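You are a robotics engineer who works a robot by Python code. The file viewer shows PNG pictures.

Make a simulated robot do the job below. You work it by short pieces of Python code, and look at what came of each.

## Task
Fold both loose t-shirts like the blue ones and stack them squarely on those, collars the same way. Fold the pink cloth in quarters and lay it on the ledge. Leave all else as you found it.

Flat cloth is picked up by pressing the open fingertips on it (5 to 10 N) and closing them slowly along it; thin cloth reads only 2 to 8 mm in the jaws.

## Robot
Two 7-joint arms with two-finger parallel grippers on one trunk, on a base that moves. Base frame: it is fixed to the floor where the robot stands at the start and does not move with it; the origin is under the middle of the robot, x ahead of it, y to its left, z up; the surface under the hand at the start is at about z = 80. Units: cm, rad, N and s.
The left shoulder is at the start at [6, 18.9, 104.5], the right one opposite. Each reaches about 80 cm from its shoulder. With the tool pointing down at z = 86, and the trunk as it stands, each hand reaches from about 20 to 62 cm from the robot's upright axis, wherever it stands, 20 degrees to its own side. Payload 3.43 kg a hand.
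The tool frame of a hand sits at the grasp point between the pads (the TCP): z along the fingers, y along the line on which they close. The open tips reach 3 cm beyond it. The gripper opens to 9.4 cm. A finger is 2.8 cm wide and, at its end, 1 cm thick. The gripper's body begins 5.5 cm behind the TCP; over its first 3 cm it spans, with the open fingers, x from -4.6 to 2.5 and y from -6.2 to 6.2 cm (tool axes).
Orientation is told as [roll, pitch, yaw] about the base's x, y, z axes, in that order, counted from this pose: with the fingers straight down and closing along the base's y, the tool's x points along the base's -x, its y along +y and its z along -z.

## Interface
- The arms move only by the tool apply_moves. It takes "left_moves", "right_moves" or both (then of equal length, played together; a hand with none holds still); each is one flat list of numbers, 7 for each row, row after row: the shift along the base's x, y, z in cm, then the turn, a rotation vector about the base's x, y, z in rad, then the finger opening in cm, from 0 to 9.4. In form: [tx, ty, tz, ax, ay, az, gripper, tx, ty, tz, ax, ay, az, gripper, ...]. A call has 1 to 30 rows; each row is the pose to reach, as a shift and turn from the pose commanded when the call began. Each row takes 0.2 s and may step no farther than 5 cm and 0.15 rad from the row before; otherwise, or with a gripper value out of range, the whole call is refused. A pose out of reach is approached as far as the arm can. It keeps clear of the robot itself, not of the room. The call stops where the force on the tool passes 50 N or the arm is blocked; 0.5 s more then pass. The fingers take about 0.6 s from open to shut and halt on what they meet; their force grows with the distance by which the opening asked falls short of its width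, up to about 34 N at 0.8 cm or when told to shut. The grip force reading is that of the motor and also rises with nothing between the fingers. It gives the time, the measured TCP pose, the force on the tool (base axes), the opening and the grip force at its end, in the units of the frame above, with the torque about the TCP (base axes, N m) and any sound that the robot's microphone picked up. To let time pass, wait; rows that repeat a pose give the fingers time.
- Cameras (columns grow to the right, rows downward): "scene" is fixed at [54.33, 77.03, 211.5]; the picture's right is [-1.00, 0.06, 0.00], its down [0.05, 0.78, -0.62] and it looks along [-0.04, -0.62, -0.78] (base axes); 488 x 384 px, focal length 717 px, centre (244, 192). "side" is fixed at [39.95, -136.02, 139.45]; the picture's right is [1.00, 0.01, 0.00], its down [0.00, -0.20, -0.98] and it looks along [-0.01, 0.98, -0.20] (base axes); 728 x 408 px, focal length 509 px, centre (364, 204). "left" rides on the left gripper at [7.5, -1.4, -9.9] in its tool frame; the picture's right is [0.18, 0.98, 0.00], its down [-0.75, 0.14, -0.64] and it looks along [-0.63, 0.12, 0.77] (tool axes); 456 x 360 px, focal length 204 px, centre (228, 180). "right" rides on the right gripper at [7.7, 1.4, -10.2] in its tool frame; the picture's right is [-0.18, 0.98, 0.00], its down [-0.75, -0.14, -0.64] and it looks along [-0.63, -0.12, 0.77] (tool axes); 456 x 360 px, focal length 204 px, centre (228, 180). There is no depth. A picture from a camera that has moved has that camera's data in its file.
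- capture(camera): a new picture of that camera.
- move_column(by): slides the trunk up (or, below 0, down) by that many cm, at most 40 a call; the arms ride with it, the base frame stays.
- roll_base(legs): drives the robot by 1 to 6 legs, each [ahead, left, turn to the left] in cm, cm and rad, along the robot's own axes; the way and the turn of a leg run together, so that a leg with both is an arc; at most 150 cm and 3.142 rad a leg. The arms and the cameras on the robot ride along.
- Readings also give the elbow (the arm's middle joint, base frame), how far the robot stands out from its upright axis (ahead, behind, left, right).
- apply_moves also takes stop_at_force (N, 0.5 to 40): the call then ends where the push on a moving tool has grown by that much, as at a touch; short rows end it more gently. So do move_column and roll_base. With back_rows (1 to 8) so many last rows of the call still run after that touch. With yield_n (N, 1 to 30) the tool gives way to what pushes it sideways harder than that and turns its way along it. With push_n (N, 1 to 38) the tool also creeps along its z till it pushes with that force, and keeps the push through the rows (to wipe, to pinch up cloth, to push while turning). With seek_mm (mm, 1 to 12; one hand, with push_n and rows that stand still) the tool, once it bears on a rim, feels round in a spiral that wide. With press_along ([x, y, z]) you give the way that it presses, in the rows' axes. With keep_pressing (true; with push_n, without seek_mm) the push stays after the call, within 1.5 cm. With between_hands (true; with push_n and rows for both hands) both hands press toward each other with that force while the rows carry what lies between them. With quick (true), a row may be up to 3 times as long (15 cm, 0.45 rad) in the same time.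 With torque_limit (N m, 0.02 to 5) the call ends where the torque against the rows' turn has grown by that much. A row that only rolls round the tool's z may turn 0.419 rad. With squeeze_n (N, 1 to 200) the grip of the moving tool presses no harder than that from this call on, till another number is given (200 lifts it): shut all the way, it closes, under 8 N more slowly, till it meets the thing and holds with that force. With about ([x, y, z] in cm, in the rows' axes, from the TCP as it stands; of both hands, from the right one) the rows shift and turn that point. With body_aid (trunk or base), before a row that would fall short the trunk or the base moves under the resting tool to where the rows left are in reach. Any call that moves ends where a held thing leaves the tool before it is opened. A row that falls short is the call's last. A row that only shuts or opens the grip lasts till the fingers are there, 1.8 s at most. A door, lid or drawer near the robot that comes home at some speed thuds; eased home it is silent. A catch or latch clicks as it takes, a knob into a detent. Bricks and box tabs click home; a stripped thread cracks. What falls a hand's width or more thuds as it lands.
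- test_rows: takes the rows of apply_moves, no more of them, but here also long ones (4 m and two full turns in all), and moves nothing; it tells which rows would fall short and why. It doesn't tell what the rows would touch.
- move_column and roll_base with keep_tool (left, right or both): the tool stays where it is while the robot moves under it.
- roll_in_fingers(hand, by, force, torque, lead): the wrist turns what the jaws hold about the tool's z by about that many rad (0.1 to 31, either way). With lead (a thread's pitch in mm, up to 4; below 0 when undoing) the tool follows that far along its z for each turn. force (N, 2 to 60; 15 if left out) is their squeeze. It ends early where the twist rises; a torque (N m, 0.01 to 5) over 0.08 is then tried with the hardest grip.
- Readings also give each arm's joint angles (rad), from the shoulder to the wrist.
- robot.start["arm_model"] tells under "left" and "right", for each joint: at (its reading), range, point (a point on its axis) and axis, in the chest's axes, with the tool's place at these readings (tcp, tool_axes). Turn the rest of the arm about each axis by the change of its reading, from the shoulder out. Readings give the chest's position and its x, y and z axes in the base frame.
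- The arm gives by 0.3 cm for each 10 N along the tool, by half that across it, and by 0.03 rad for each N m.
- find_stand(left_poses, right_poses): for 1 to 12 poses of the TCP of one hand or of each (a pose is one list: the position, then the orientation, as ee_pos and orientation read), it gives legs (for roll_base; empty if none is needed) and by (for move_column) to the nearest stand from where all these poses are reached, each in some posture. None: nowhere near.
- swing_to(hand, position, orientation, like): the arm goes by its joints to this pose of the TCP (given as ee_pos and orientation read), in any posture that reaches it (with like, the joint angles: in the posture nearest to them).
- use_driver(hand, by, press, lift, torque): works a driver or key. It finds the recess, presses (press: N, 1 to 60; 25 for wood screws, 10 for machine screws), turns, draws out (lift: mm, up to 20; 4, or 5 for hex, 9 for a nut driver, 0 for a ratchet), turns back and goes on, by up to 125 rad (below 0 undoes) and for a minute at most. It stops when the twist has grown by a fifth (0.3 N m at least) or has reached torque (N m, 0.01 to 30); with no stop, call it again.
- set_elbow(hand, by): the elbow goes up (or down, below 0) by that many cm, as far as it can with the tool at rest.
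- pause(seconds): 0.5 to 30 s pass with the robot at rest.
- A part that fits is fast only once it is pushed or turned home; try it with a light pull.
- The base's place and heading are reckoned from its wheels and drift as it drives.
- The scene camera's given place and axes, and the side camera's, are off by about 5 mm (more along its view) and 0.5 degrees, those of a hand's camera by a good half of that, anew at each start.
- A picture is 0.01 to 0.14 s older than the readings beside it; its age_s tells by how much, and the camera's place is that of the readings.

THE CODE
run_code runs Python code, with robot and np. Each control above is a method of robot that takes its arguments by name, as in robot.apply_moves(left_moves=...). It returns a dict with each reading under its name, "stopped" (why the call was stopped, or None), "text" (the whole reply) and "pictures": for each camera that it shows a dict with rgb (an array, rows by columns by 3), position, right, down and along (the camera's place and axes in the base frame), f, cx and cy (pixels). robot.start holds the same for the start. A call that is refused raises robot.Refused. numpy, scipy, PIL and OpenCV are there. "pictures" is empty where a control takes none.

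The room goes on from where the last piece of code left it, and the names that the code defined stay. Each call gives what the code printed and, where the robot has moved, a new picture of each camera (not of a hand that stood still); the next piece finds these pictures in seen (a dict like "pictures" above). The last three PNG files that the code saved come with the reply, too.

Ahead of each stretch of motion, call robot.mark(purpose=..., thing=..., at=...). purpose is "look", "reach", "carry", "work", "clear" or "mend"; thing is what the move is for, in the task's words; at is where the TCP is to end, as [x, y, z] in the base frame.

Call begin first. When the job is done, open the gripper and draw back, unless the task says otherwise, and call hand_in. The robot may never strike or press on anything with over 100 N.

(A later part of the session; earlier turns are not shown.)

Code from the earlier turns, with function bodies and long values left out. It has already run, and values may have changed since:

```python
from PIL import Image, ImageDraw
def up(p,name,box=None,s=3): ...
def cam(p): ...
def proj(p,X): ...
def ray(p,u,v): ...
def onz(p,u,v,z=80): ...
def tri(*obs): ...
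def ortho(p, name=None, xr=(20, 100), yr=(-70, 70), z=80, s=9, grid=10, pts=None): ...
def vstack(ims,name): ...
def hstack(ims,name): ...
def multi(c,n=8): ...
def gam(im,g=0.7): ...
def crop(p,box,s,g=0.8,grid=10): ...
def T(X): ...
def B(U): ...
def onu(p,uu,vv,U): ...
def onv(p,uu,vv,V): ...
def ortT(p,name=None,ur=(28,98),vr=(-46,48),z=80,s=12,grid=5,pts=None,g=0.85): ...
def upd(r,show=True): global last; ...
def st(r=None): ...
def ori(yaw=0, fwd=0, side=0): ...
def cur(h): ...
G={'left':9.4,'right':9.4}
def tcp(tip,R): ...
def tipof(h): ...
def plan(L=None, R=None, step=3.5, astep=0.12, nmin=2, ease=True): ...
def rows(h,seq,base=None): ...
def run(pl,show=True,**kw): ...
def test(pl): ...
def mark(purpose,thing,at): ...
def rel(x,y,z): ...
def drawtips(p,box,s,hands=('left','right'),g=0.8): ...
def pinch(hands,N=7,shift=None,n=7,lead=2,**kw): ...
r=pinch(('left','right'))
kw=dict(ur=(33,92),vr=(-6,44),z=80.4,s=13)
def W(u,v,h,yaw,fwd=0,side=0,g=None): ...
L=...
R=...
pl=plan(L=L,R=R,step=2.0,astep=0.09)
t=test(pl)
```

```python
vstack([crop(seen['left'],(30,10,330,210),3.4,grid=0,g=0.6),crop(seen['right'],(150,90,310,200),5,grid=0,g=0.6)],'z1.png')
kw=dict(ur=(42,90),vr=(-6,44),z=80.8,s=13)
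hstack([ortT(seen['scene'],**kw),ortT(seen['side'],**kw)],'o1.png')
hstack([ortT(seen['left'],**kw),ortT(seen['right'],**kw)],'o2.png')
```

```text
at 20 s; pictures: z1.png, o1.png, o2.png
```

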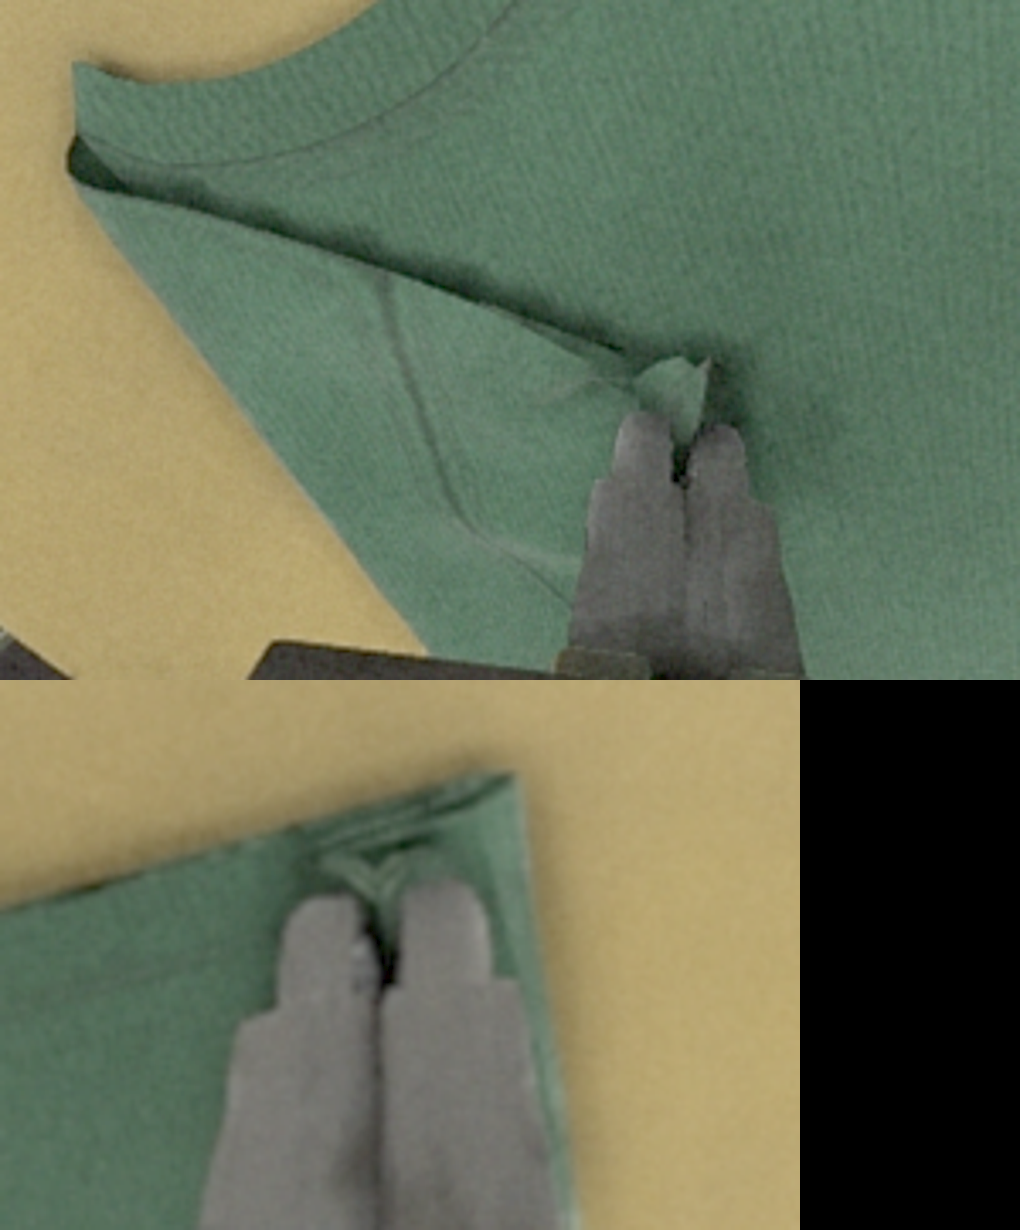

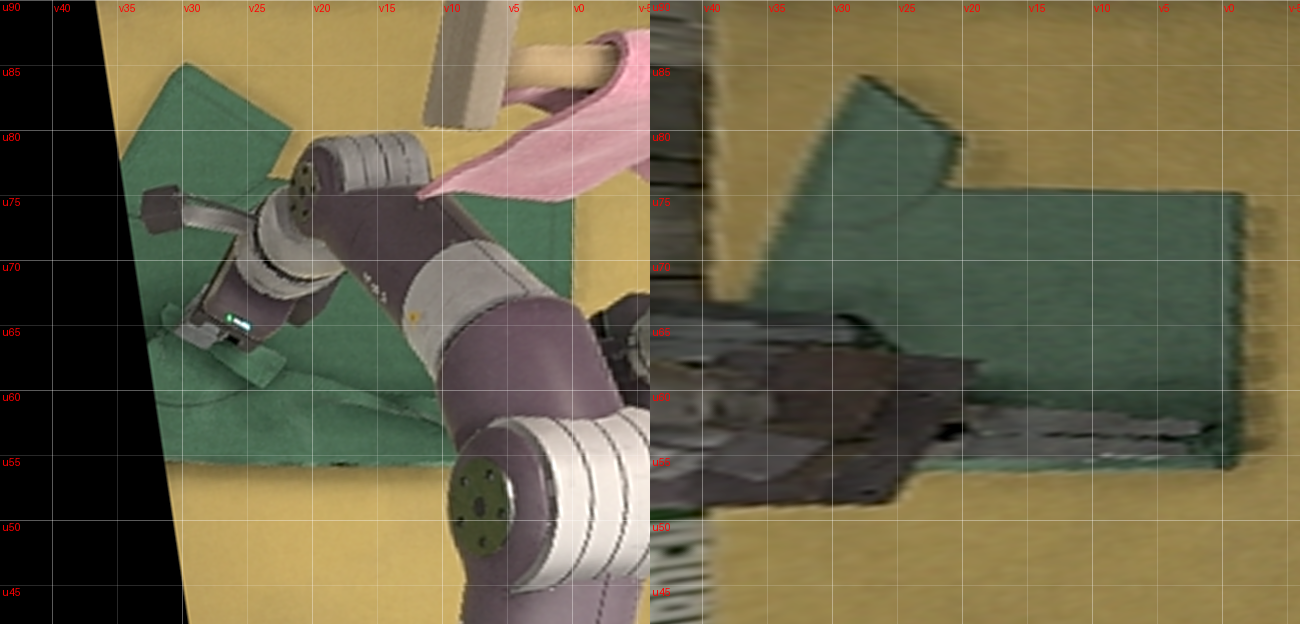

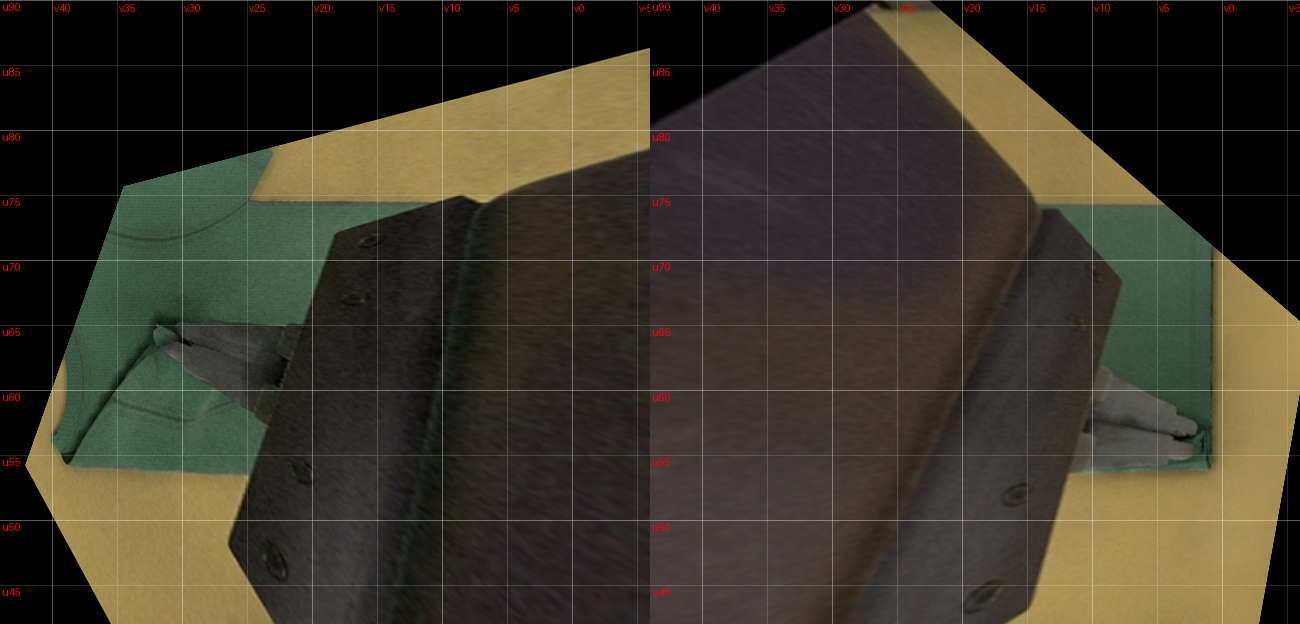

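```python
mark('work','green t-shirt, lay the near side down',[62,30.2,84.4])
run(plan(L=[W(61.7,30.4,1.5,-120,-10)],R=[W(55.1,3.1,1.5,90,-14)],step=1.2),show=False)
mark('clear','green t-shirt',[66,29,94])
L=[W(62.6,29.9,1.5,-120,-10,g=2.4),W(65.3,28.6,1.8,-120,-8,g=3.0),W(66.5,28.4,4.5,-110,-4,g=3.5),W(66,29,10,-100,0,g=3.5)]
R=[W(56.2,3.1,1.5,90,-14,g=2.4),W(59.3,3.1,1.8,90,-11,g=3.0),W(61,3.1,4.5,90,-6,g=3.5),W(63,3.1,10,90,0,g=3.5)]
run(plan(L=L[:1],R=R[:1],step=0.5,nmin=3),show=False)
run(plan(L=L[1:],R=R[1:],step=2.0))
```

```text
t 24.2 stopped: None
  l T [66.11 28.97 93.1 ] dir [-0.  0. -1.] y [ 0.98 -0.18 -0.  ] F [-0.2  -0.04 -0.2 ] gap 3.47 0.1 elb [ 42.22  27.31 127.08]
  r T [63.03  3.08 93.07] dir [-0.  0. -1.] y [-1.  0.  0.] F [-0.31  0.04 -0.5 ] gap 3.47 0.1 elb [ 40.98  -4.66 128.1 ]
at 24 s; pictures: scene, right, left, side
```

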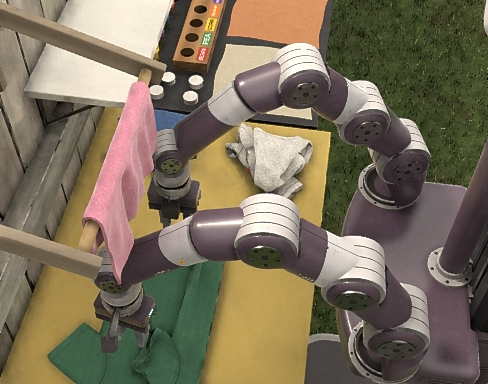

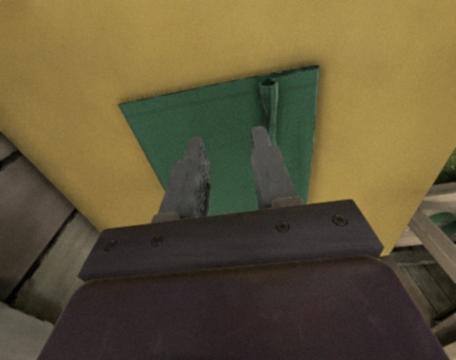

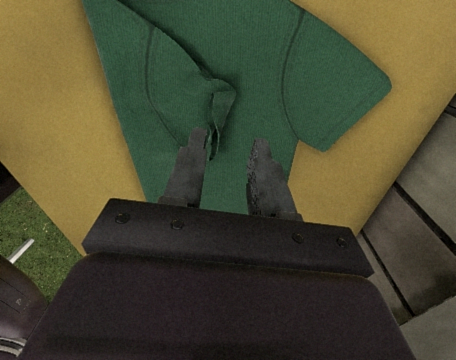

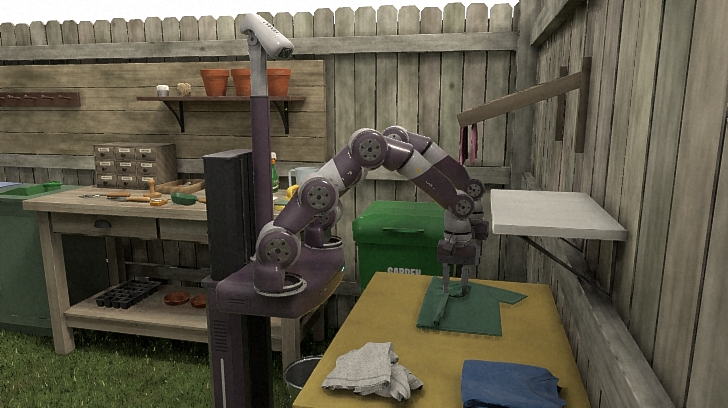

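```python
vstack([crop(seen['left'],(90,0,330,190),4,grid=0,g=0.6),crop(seen['right'],(200,50,340,160),6,grid=0,g=0.6)],'z1.png')
kw=dict(ur=(46,90),vr=(-6,44),z=80.6,s=13,g=0.65)
vstack([Image.fromarray(np.hstack([np.asarray(ortT(seen[a],**kw)),np.asarray(ortT(seen[b],**kw))])) for a,b in (('scene','side'),('left','right'))],'o1.png')
def four(name='o1.png',pics=None,**kw):
    pics=pics or seen
    vstack([Image.fromarray(np.hstack([np.asarray(ortT(pics[a],**kw)),np.asarray(ortT(pics[b],**kw))])) for a,b in (('scene','side'),('left','right'))],name)
crop(seen['side'],(405,270,535,345),9,grid=0,g=0.6).save('z2.png')
```

```text
at 24 s; pictures: z1.png, o1.png, z2.png
```

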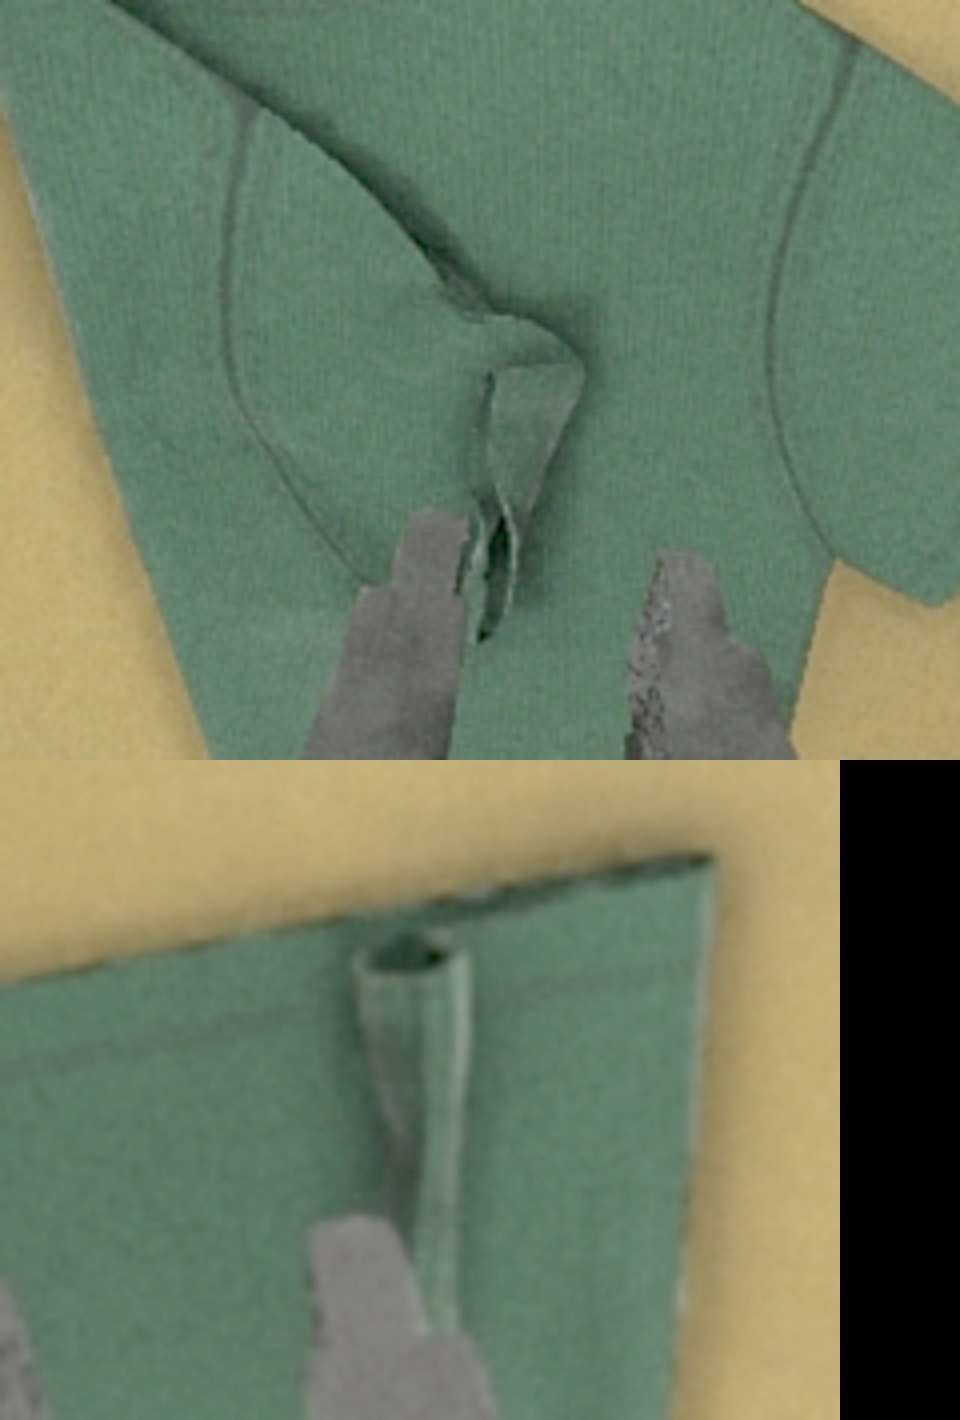

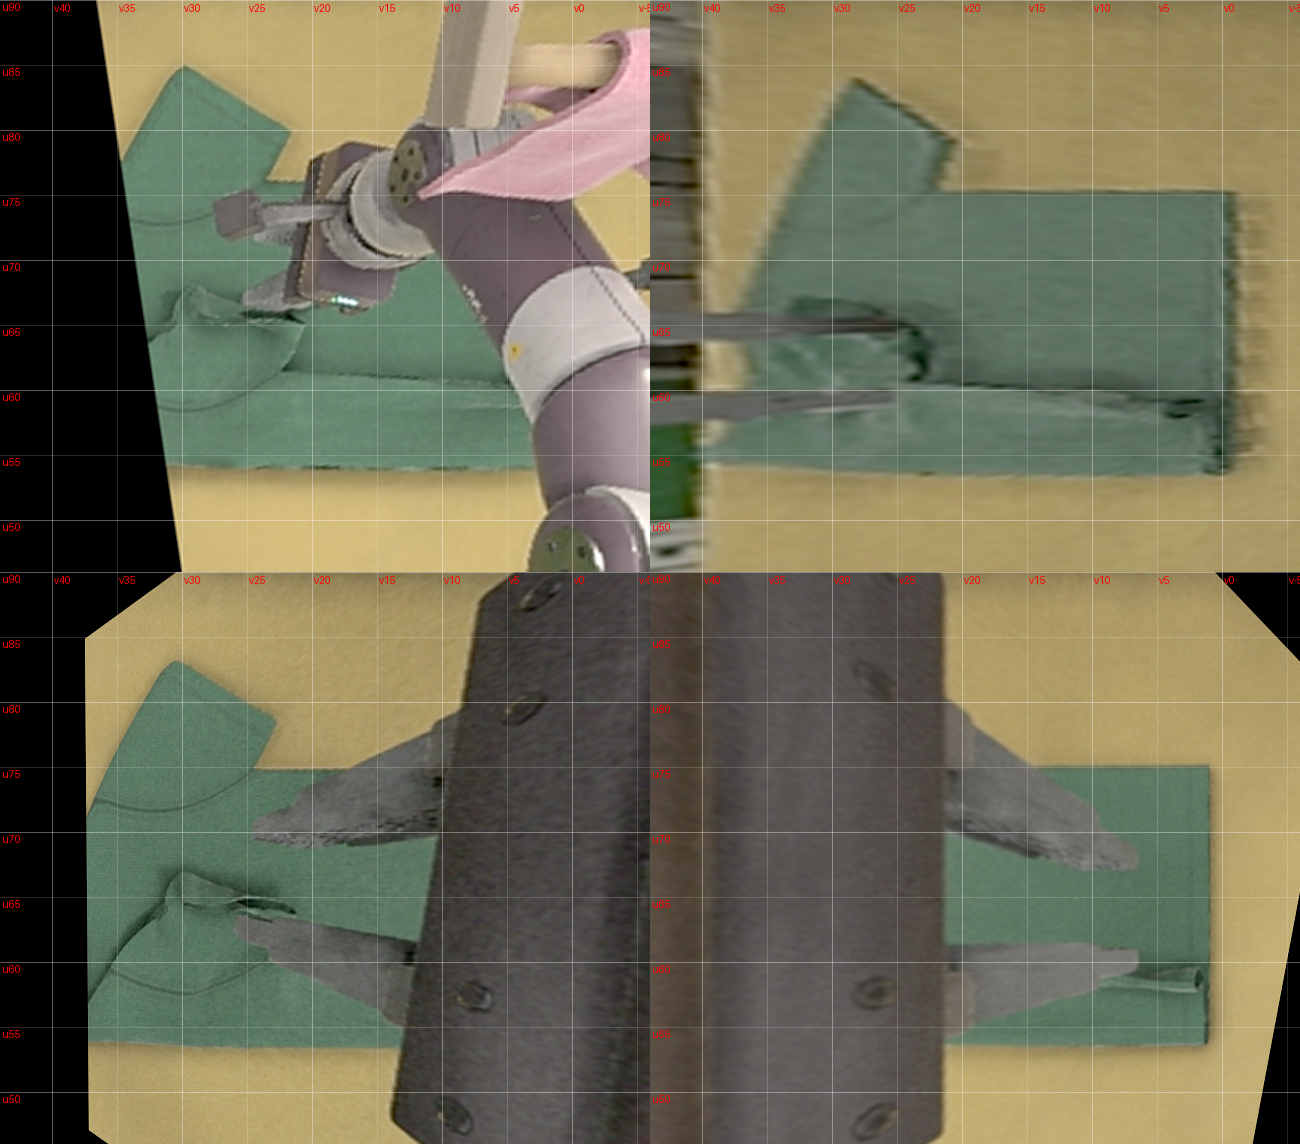

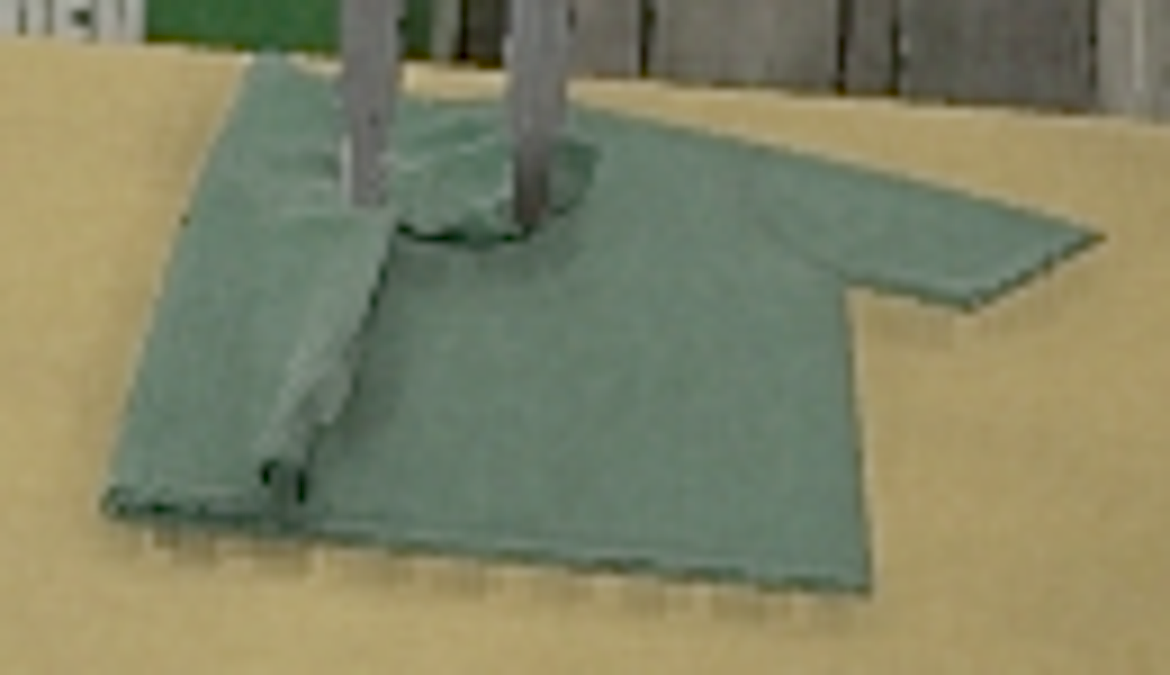

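```python
def lean_y(yaw,a):
    # lean about the closing axis; a>0 points the fingers toward the camera's side
    y=np.radians(yaw); c=np.array([-np.cos(y),-np.sin(y)]); return dict(fwd=a*c[0],side=a*c[1])
ly=lean_y(-120,16); print(ly)
L=[W(70.5,29.2,5.5,-108,14,6,g=3.0),W(76.45,29.55,3.2,-120,g=3.0,**ly)]
R=[W(65.5,3.1,6.5,90,g=3.0),W(69.1,3.0,3.2,90,g=3.0)]
pl=plan(L=L,R=R,step=3); t=test(pl)
if 'every row is in reach' in t['text']:
    mark('reach','green t-shirt, far sleeve and hem corner',[80,28.8,86]); run(pl,show=False)
    r=upd(robot.roll_base(legs=[[4,0,0]]))
```

```text
{'fwd': np.float64(7.9999999999999964), 'side': np.float64(13.85640646055102)}
6 rows: every row is in reach
t 27.4 stopped: None
  l T [79.95 28.91 86.22] dir [ 0.14  0.23 -0.96] y [ 0.87 -0.5   0.01] F [ 0.04  0.31 -0.9 ] gap 3.04 0.1 elb [ 52.62  25.02 118.7 ]
  r T [73.07  3.05 86.36] dir [ 0.  0. -1.] y [-1.  0. -0.] F [-0.02  0.1   0.4 ] gap 2.89 0.0 elb [ 50.63  -3.83 121.3 ]
at 27 s; pictures: scene, right, left, side
```

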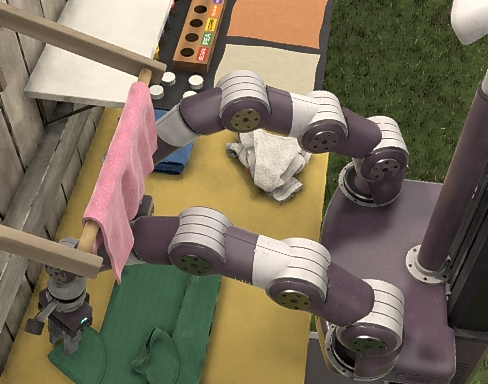

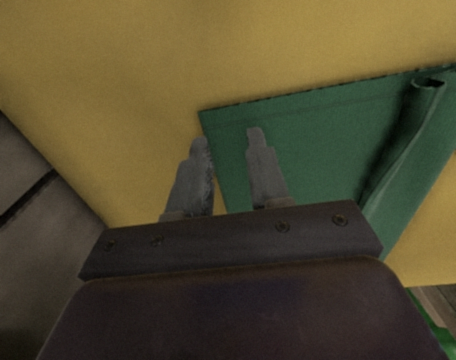

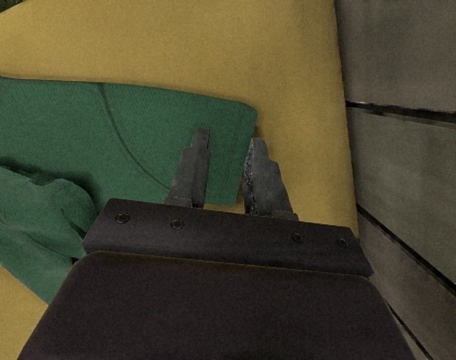

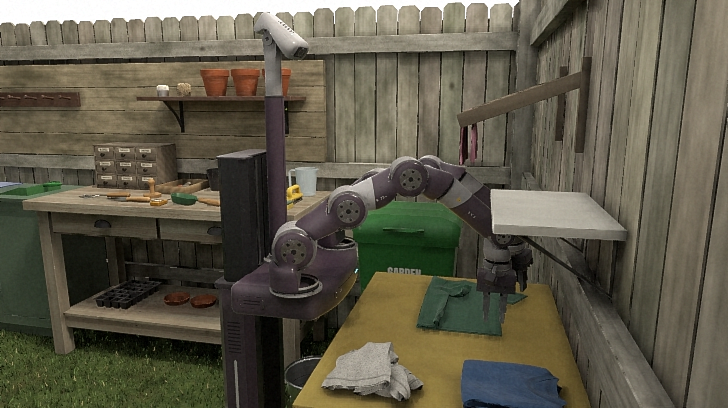

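```python
for n,(u,v) in dict(tip=(256,108),low=(238,205)).items(): print(n,T(onz(seen['left'],u,v,80.3)))
print('hem corner',T(onz(seen['right'],198,110.5,80.3)),T(onz(seen['right'],228,213,80.3)))
hstack([crop(seen['left'],(170,80,290,220),5,g=0.6),crop(seen['right'],(170,80,290,220),5,g=0.6)],'z1.png')
crop(seen['right'],(340,40,456,240),5,g=0.55,grid=0).save('z2.png')
print(tipof('left'),tipof('right'))
```

```text
tip [83.57 31.07 80.3 ]
low [79.22 22.79 80.3 ]
hem corner [75.27  0.98 80.3 ] [75.2  13.75 80.3 ]
[80.38 29.61 83.33] [73.08  3.06 83.36]
at 27 s; pictures: z1.png, z2.png
```

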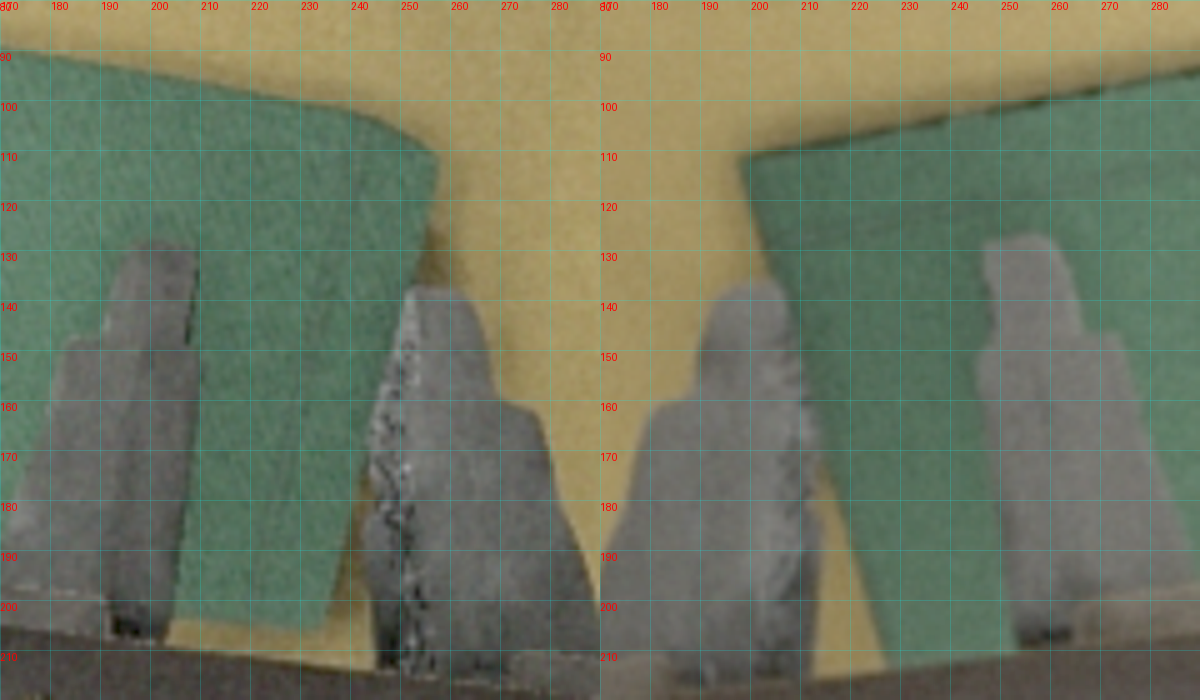

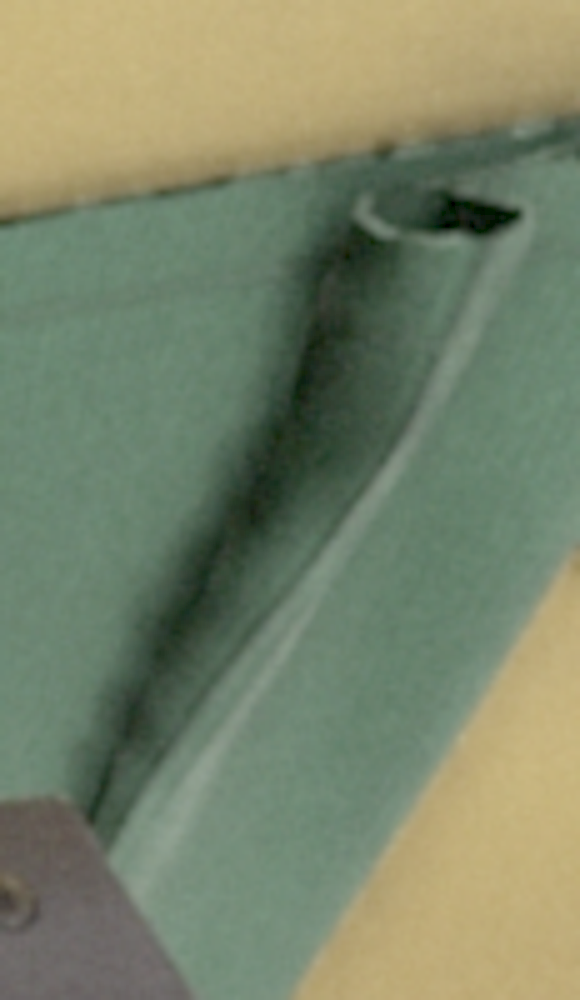

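```python
mark('reach','green t-shirt, far sleeve and hem corner',[80.6,29.7,83.4])
run(plan(L=[W(81.05,30.3,0.75,-119,**lean_y(-119,14))],R=[W(73.35,2.8,0.55,90)],step=1.5),show=False)
mark('work','green t-shirt, pinch the far side',[79.6,30.2,83.3])
r=pinch(('left','right'),shift={'left':[-1.05,0.57,0],'right':[-1.2,0,0]},n=6,press_along=[0,0,-1])
print(tipof('left'),tipof('right'))
```

```text
t 30.5 stopped: None
  l T [79.83 30.14 83.62] dir [ 0.13  0.21 -0.97] y [ 0.87 -0.49  0.01] F [ 1.87 -0.62  6.9 ] gap 0.51 4.5 elb [ 53.39  25.89 117.1 ]
  r T [72.26  2.76 83.25] dir [ 0.  0. -1.] y [-1. -0. -0.] F [ 2.05 -0.48  5.7 ] gap 0.43 33.4 elb [ 51.18  -3.62 120.21]
[80.21 30.77 80.71] [72.27  2.76 80.25]
at 31 s; pictures: scene, right, left, side
```

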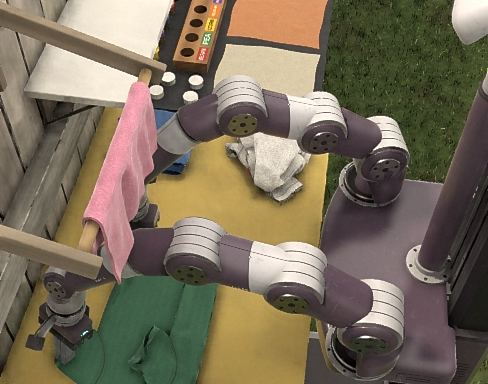

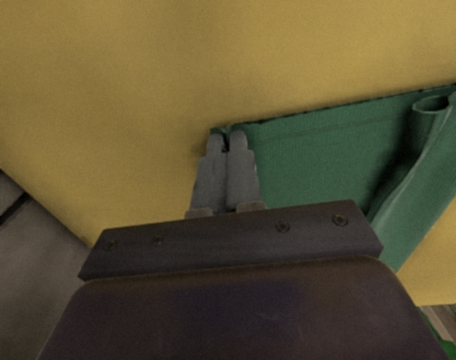

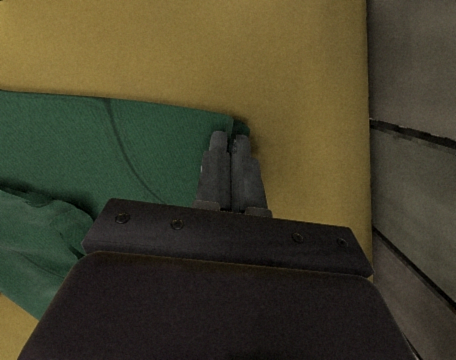

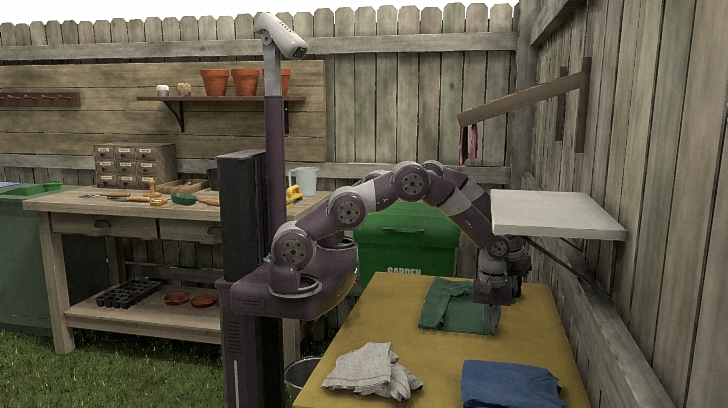

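```python
def greenmask(im):
    a=np.asarray(im).astype(int); return (a[...,1]>a[...,0]+12)&(a[...,1]>a[...,2]+5)
im=ortT(seen['scene'],ur=(46,90),vr=(-6,44),z=80.6,s=10,grid=0,g=1); m=greenmask(im)
for v in (28,24,20,15,10):
    c=np.where(m[:,int((44-v)*10)])[0]; print(v,90-c.max()/10,90-c.min()/10)
L=[W(78.6,30.7,3.8,-113,22,14),W(74.5,30.7,8.0,-100,32,15),W(68.5,30.7,10.0,-86,38,17),W(62.5,30.7,7.6,-72,42,20),W(59.2,30.7,4.2,-63,43,22),W(59.3,30.7,2.6,-61,43,23)]
R=[W(71.3,2.8,1.6,90,10),W(69.8,2.8,3.1,90,22),W(68,2.8,3.9,90,34),W(66.4,2.8,3.4,90,43),W(66,2.8,2.3,90,48),W(66.6,2.8,1.5,90,49)]
pl=plan(L=L,R=R,step=2.2,astep=0.09); t=test(pl)
```

```text
28 54.8 79.7
24 54.7 77.4
20 54.5 76.4
15 54.5 76.1
10 54.5 73.4
17 rows: every row is in reach
at 31 s; pictures: scene, side
```

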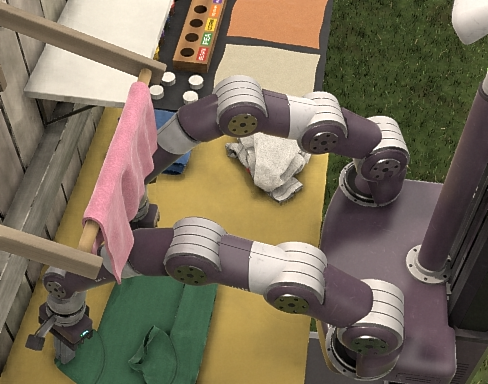

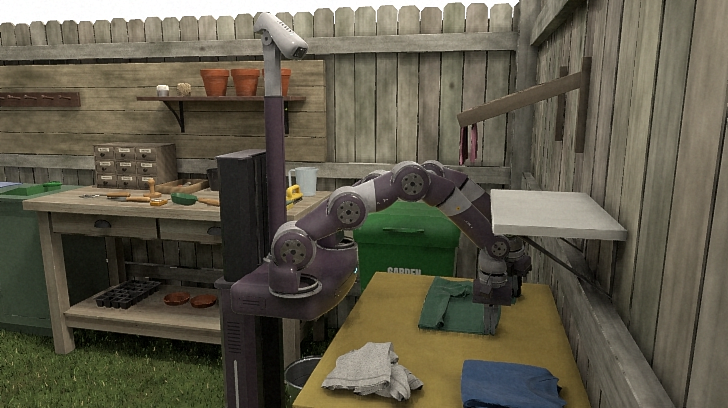

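```python
L=[W(78.6,30.7,3.8,-113,22,14),W(74.7,30.7,8.0,-100,32,15),W(69,30.7,9.8,-86,38,17),W(63,30.7,7.6,-72,42,20),W(60,30.7,4.2,-63,43,22),W(59.9,30.7,2.5,-61,43,23)]
R=[W(71.5,2.8,1.5,90,10),W(70.2,2.8,2.9,90,22),W(68.6,2.8,3.6,90,34),W(67.2,2.8,3.2,90,43),W(66.9,2.8,2.2,90,48),W(67.2,2.8,1.5,90,49)]
pl=plan(L=L,R=R,step=2.2,astep=0.09)
mark('work','green t-shirt, fold the far side in',L[-1][0]); r=run(pl)
ps={c:robot.capture(camera=c)['pictures'][c] for c in ('scene','side','left','right')}
four(pics=ps,ur=(46,80),vr=(-6,44),z=80.8,s=14,g=0.65)
```

```text
t 34.4 stopped: None
  l T [57.71 29.67 84.19] dir [ 0.66  0.35 -0.67] y [0.58 0.33 0.75] F [ 0.09  0.53 -0.9 ] gap 0.31 33.8 elb [ 37.18  23.64 124.3 ]
  r T [64.8   2.83 83.25] dir [ 0.75  0.   -0.66] y [-0.66  0.   -0.75] F [-0.07  0.8   0.9 ] gap 0.39 33.3 elb [ 39.3   -3.06 121.52]
at 35 s; pictures: scene, right, left, side, o1.png
```

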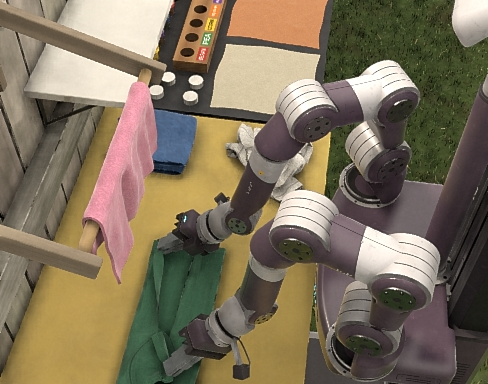

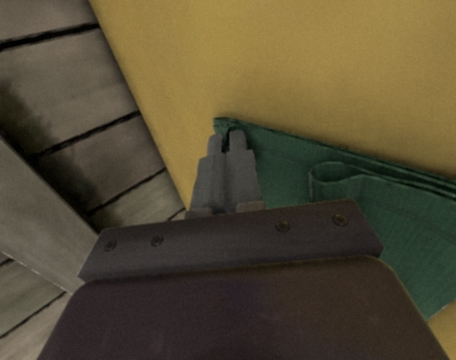

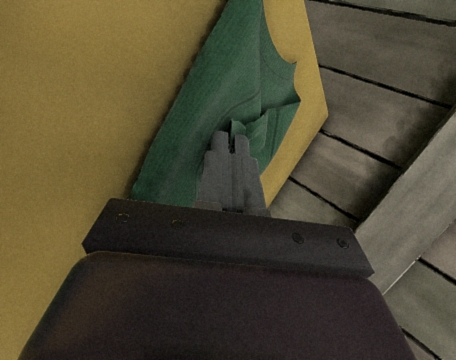

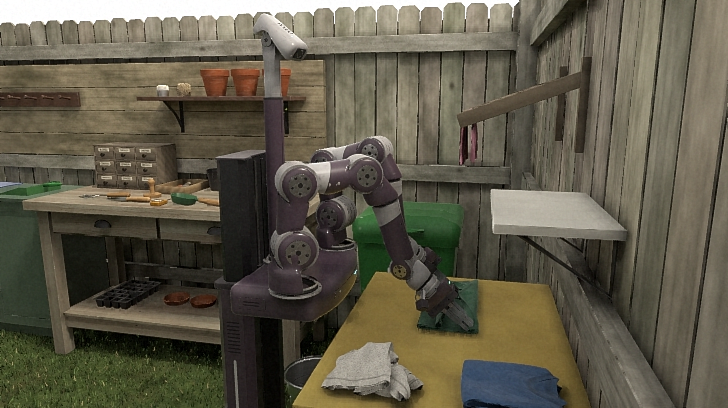

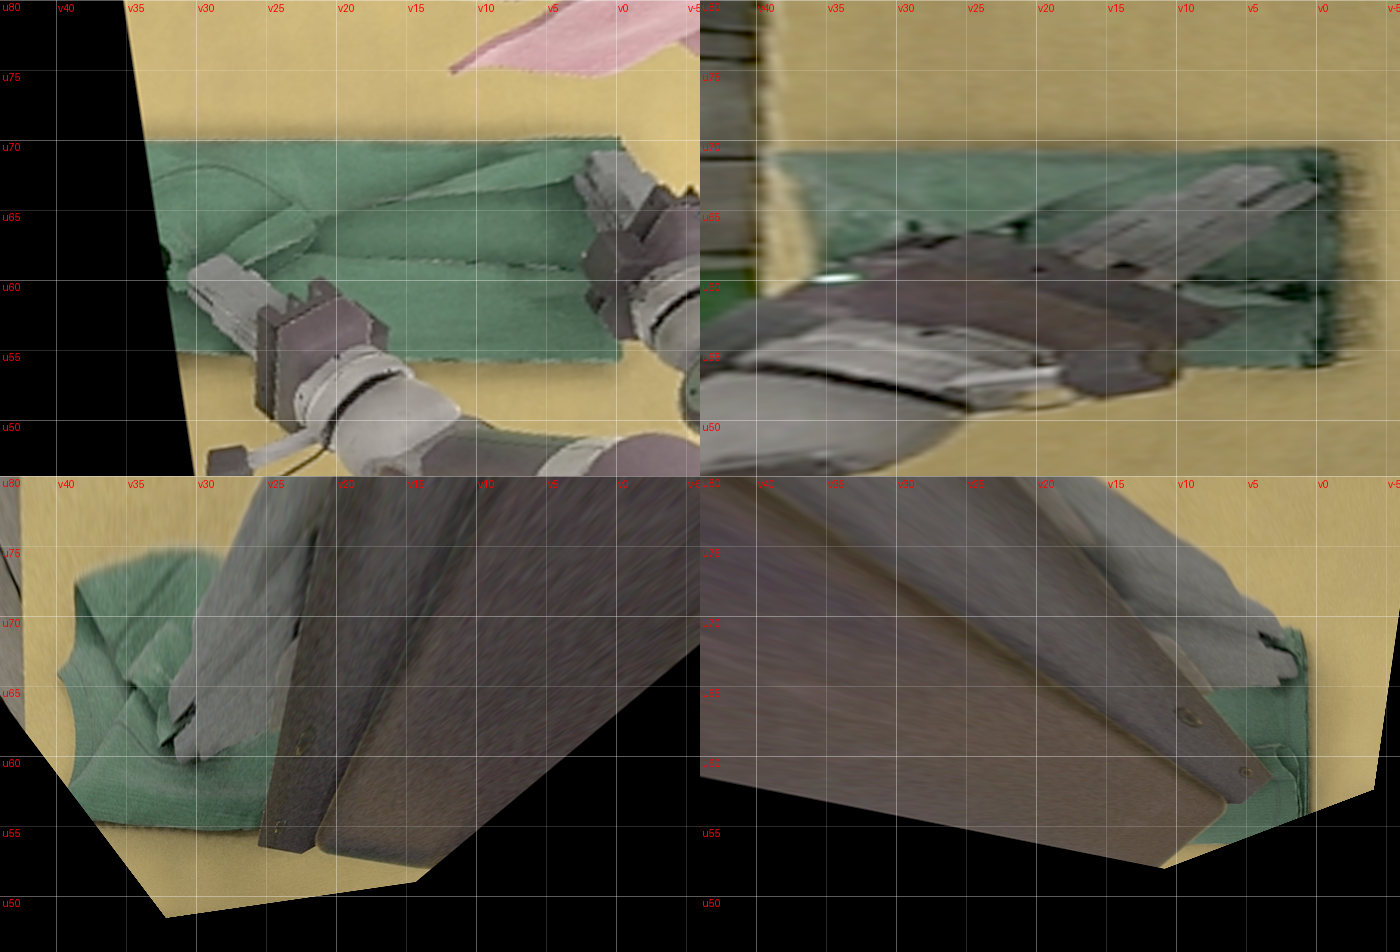

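```python
mark('clear','green t-shirt',[57,29,93])
L=[W(60.2,30.8,3.0,-61,43,23,g=2.0),W(59.2,30.3,2.3,-61,18,10,g=2.0),W(56.2,28.8,2.0,-62,5,3,g=2.0),W(55.3,28.6,4.5,-66,0,0,g=2.4),W(55,29,11,-75,0,0,g=3.0)]
R=[W(67.6,2.8,2.0,90,49,g=2.0),W(66.7,2.8,1.3,90,18,g=2.0),W(63.4,2.8,1.15,90,5,g=2.0),W(62.8,2.8,4,90,0,g=2.4),W(62,3.5,9,90,0,g=3.0)]
run(plan(L=L[:1],R=R[:1],step=0.5,nmin=3),show=False)
r=run(plan(L=L[1:],R=R[1:],step=2.0))
def grab(): return {c:robot.capture(camera=c)['pictures'][c] for c in ('scene','side','left','right')}
ps=grab(); four(pics=ps,ur=(46,80),vr=(-6,44),z=80.8,s=14,g=0.65)
crop(ps['side'],(405,270,505,345),10,grid=0,g=0.6).save('z2.png')
```

```text
t 39.5 stopped: None
  l T [55.   28.99 94.12] dir [ 0. -0. -1.] y [0.97 0.26 0.  ] F [-0.22  0.06 -0.3 ] gap 3.0 0.0 elb [ 36.14  27.14 134.51]
  r T [61.98  3.61 92.18] dir [ 0. -0. -1.] y [-1. -0. -0.] F [ 0.12 -0.08 -0.3 ] gap 2.89 0.1 elb [ 42.43  -4.35 130.31]
at 40 s; pictures: scene, right, left, side, o1.png, z2.png
```

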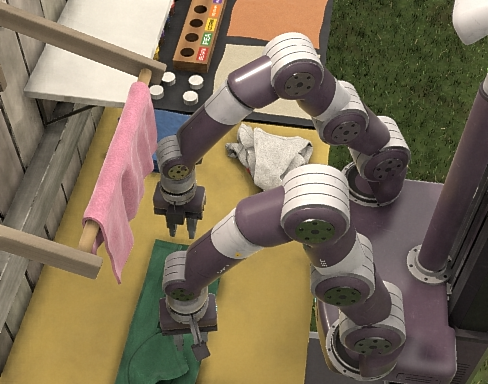

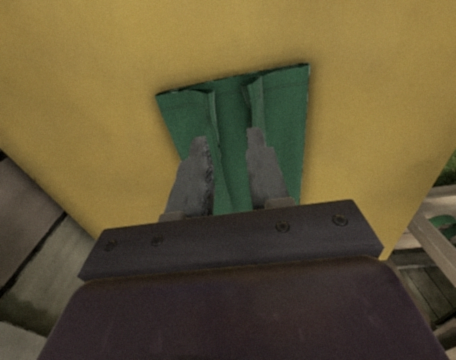

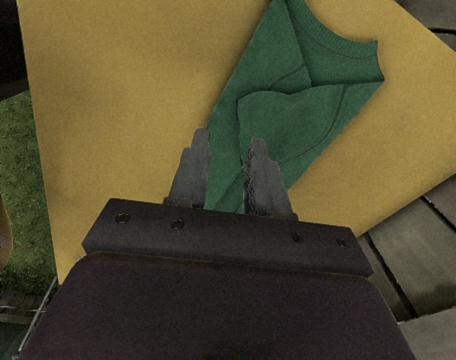

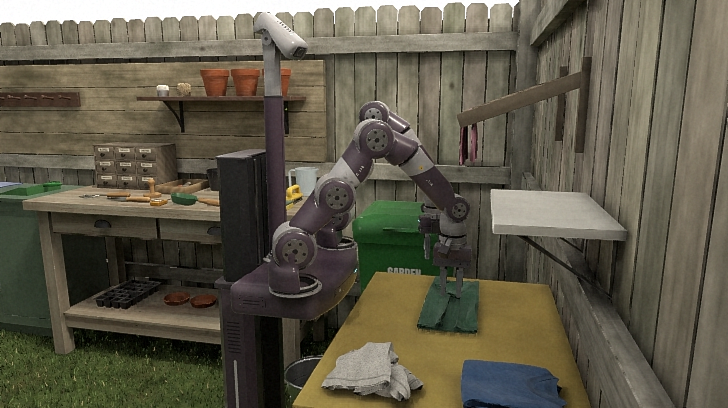

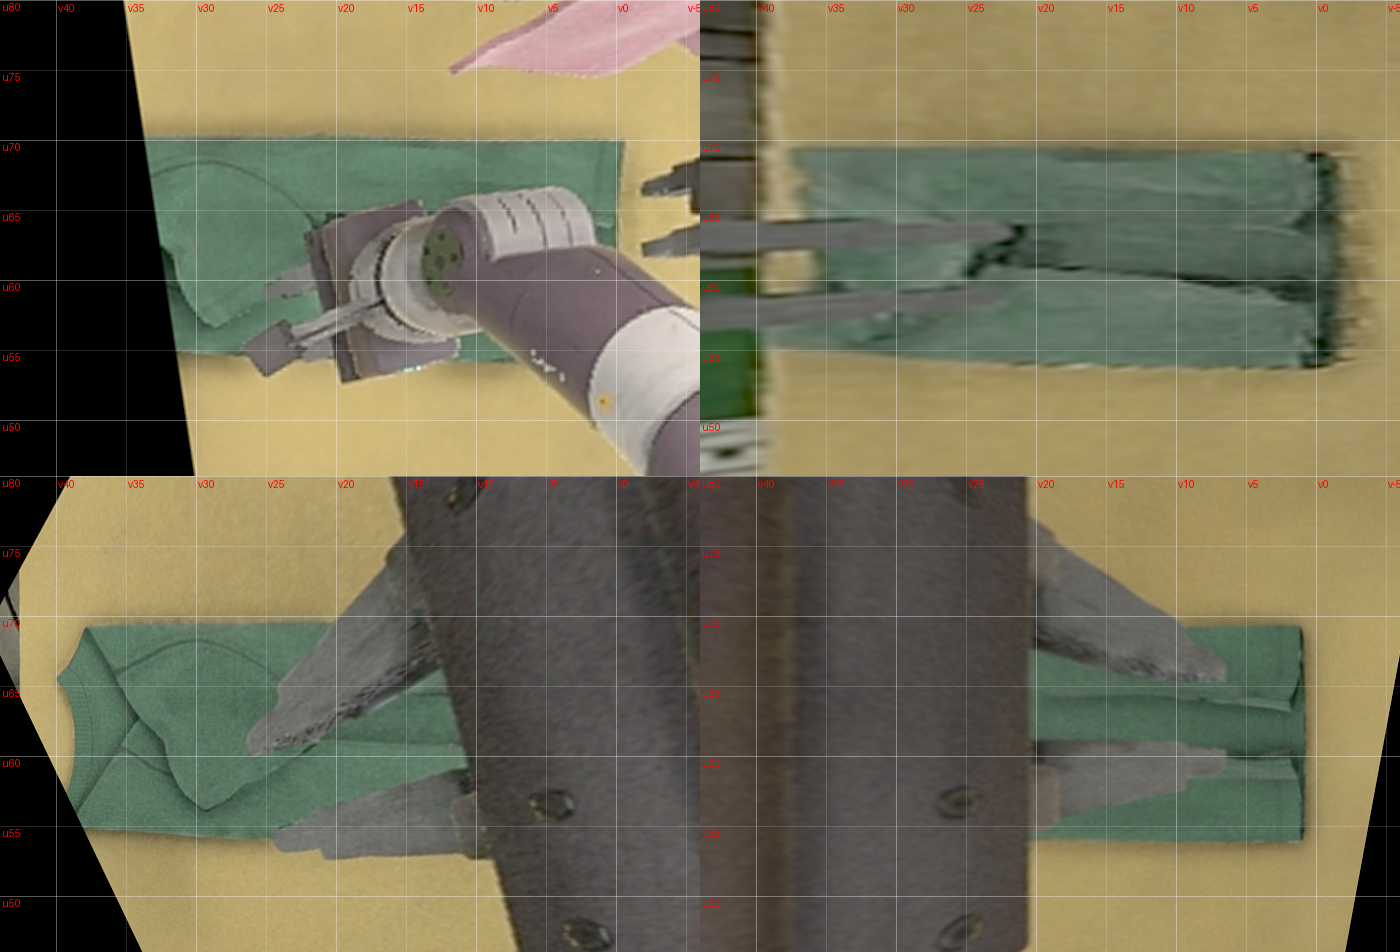

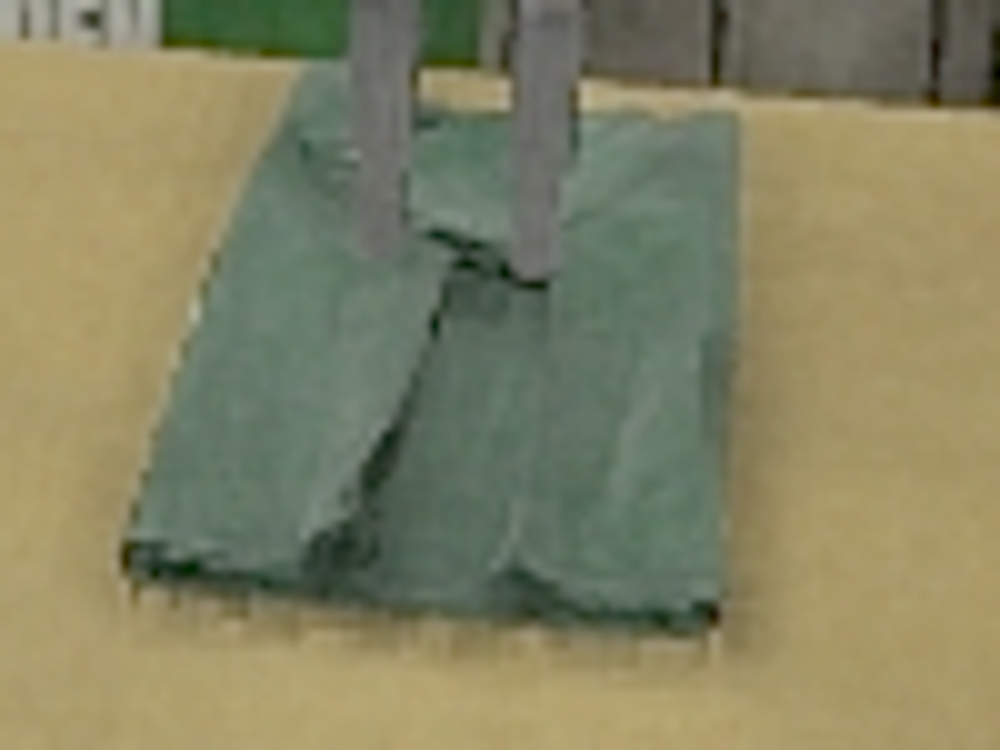

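```python
def trial(L,R):
    mv={}
    for h,w in (('left',L),('right',R)):
        if w is not None: mv[h+'_moves']=rows(h,[(p,Rr,3.0 if g is None else g) for p,Rr,g in w])
    r=robot.test_rows(**mv); print(r['text'][:900]); return r
vs=[(2.9,6),(2.9,0.3),(9,5.5),(17,9),(26,8.5),(33,5.5),(34.5,2.8)]
print('left far, right near')
for nl in (30,40):
    L=[W(67.3,v,h,0,f,s) for (v,h),f,s in zip(vs,[0,0,8,14,14,8,5],[0,0,0,-5,-10,-20,-25])]
    R=[W(56,v,h,0,nl+f,s) for (v,h),f,s in zip(vs,[0,0,5,8,8,5,0],[0,0,0,0,0,0,0])]
    trial(L,R)
print('left near, right far')
R=[W(67.3,v,h,0,f,s) for (v,h),f,s in zip(vs,[0,0,8,14,18,22,22],[0,0,0,0,5,15,20])]
L=[W(56,v,h,0,30+f,s) for (v,h),f,s in zip(vs,[0,0,5,8,8,5,0],[0,0,0,-5,-10,-20,-25])]
trial(L,R)
```

```text
left far, right near
every row is in reach
right hand would fall short: row 6 (row 6: the arm would meet the other arm; short by 1.9 cm and 0.017 rad; another posture of the arm reaches the last pose; with body_aid the robot looks for a place from which the rows are in reach)
left near, right far
left hand would fall short: row 5, 6, 7 (row 5: joint 2, 7 at its end (1 is at the shoulder); short by 8.8 cm and 0.105 rad; another posture of the arm reaches the last pose; with body_aid the robot looks for a place from which the rows are in reach)
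at 40 s; pictures: scene, side
```

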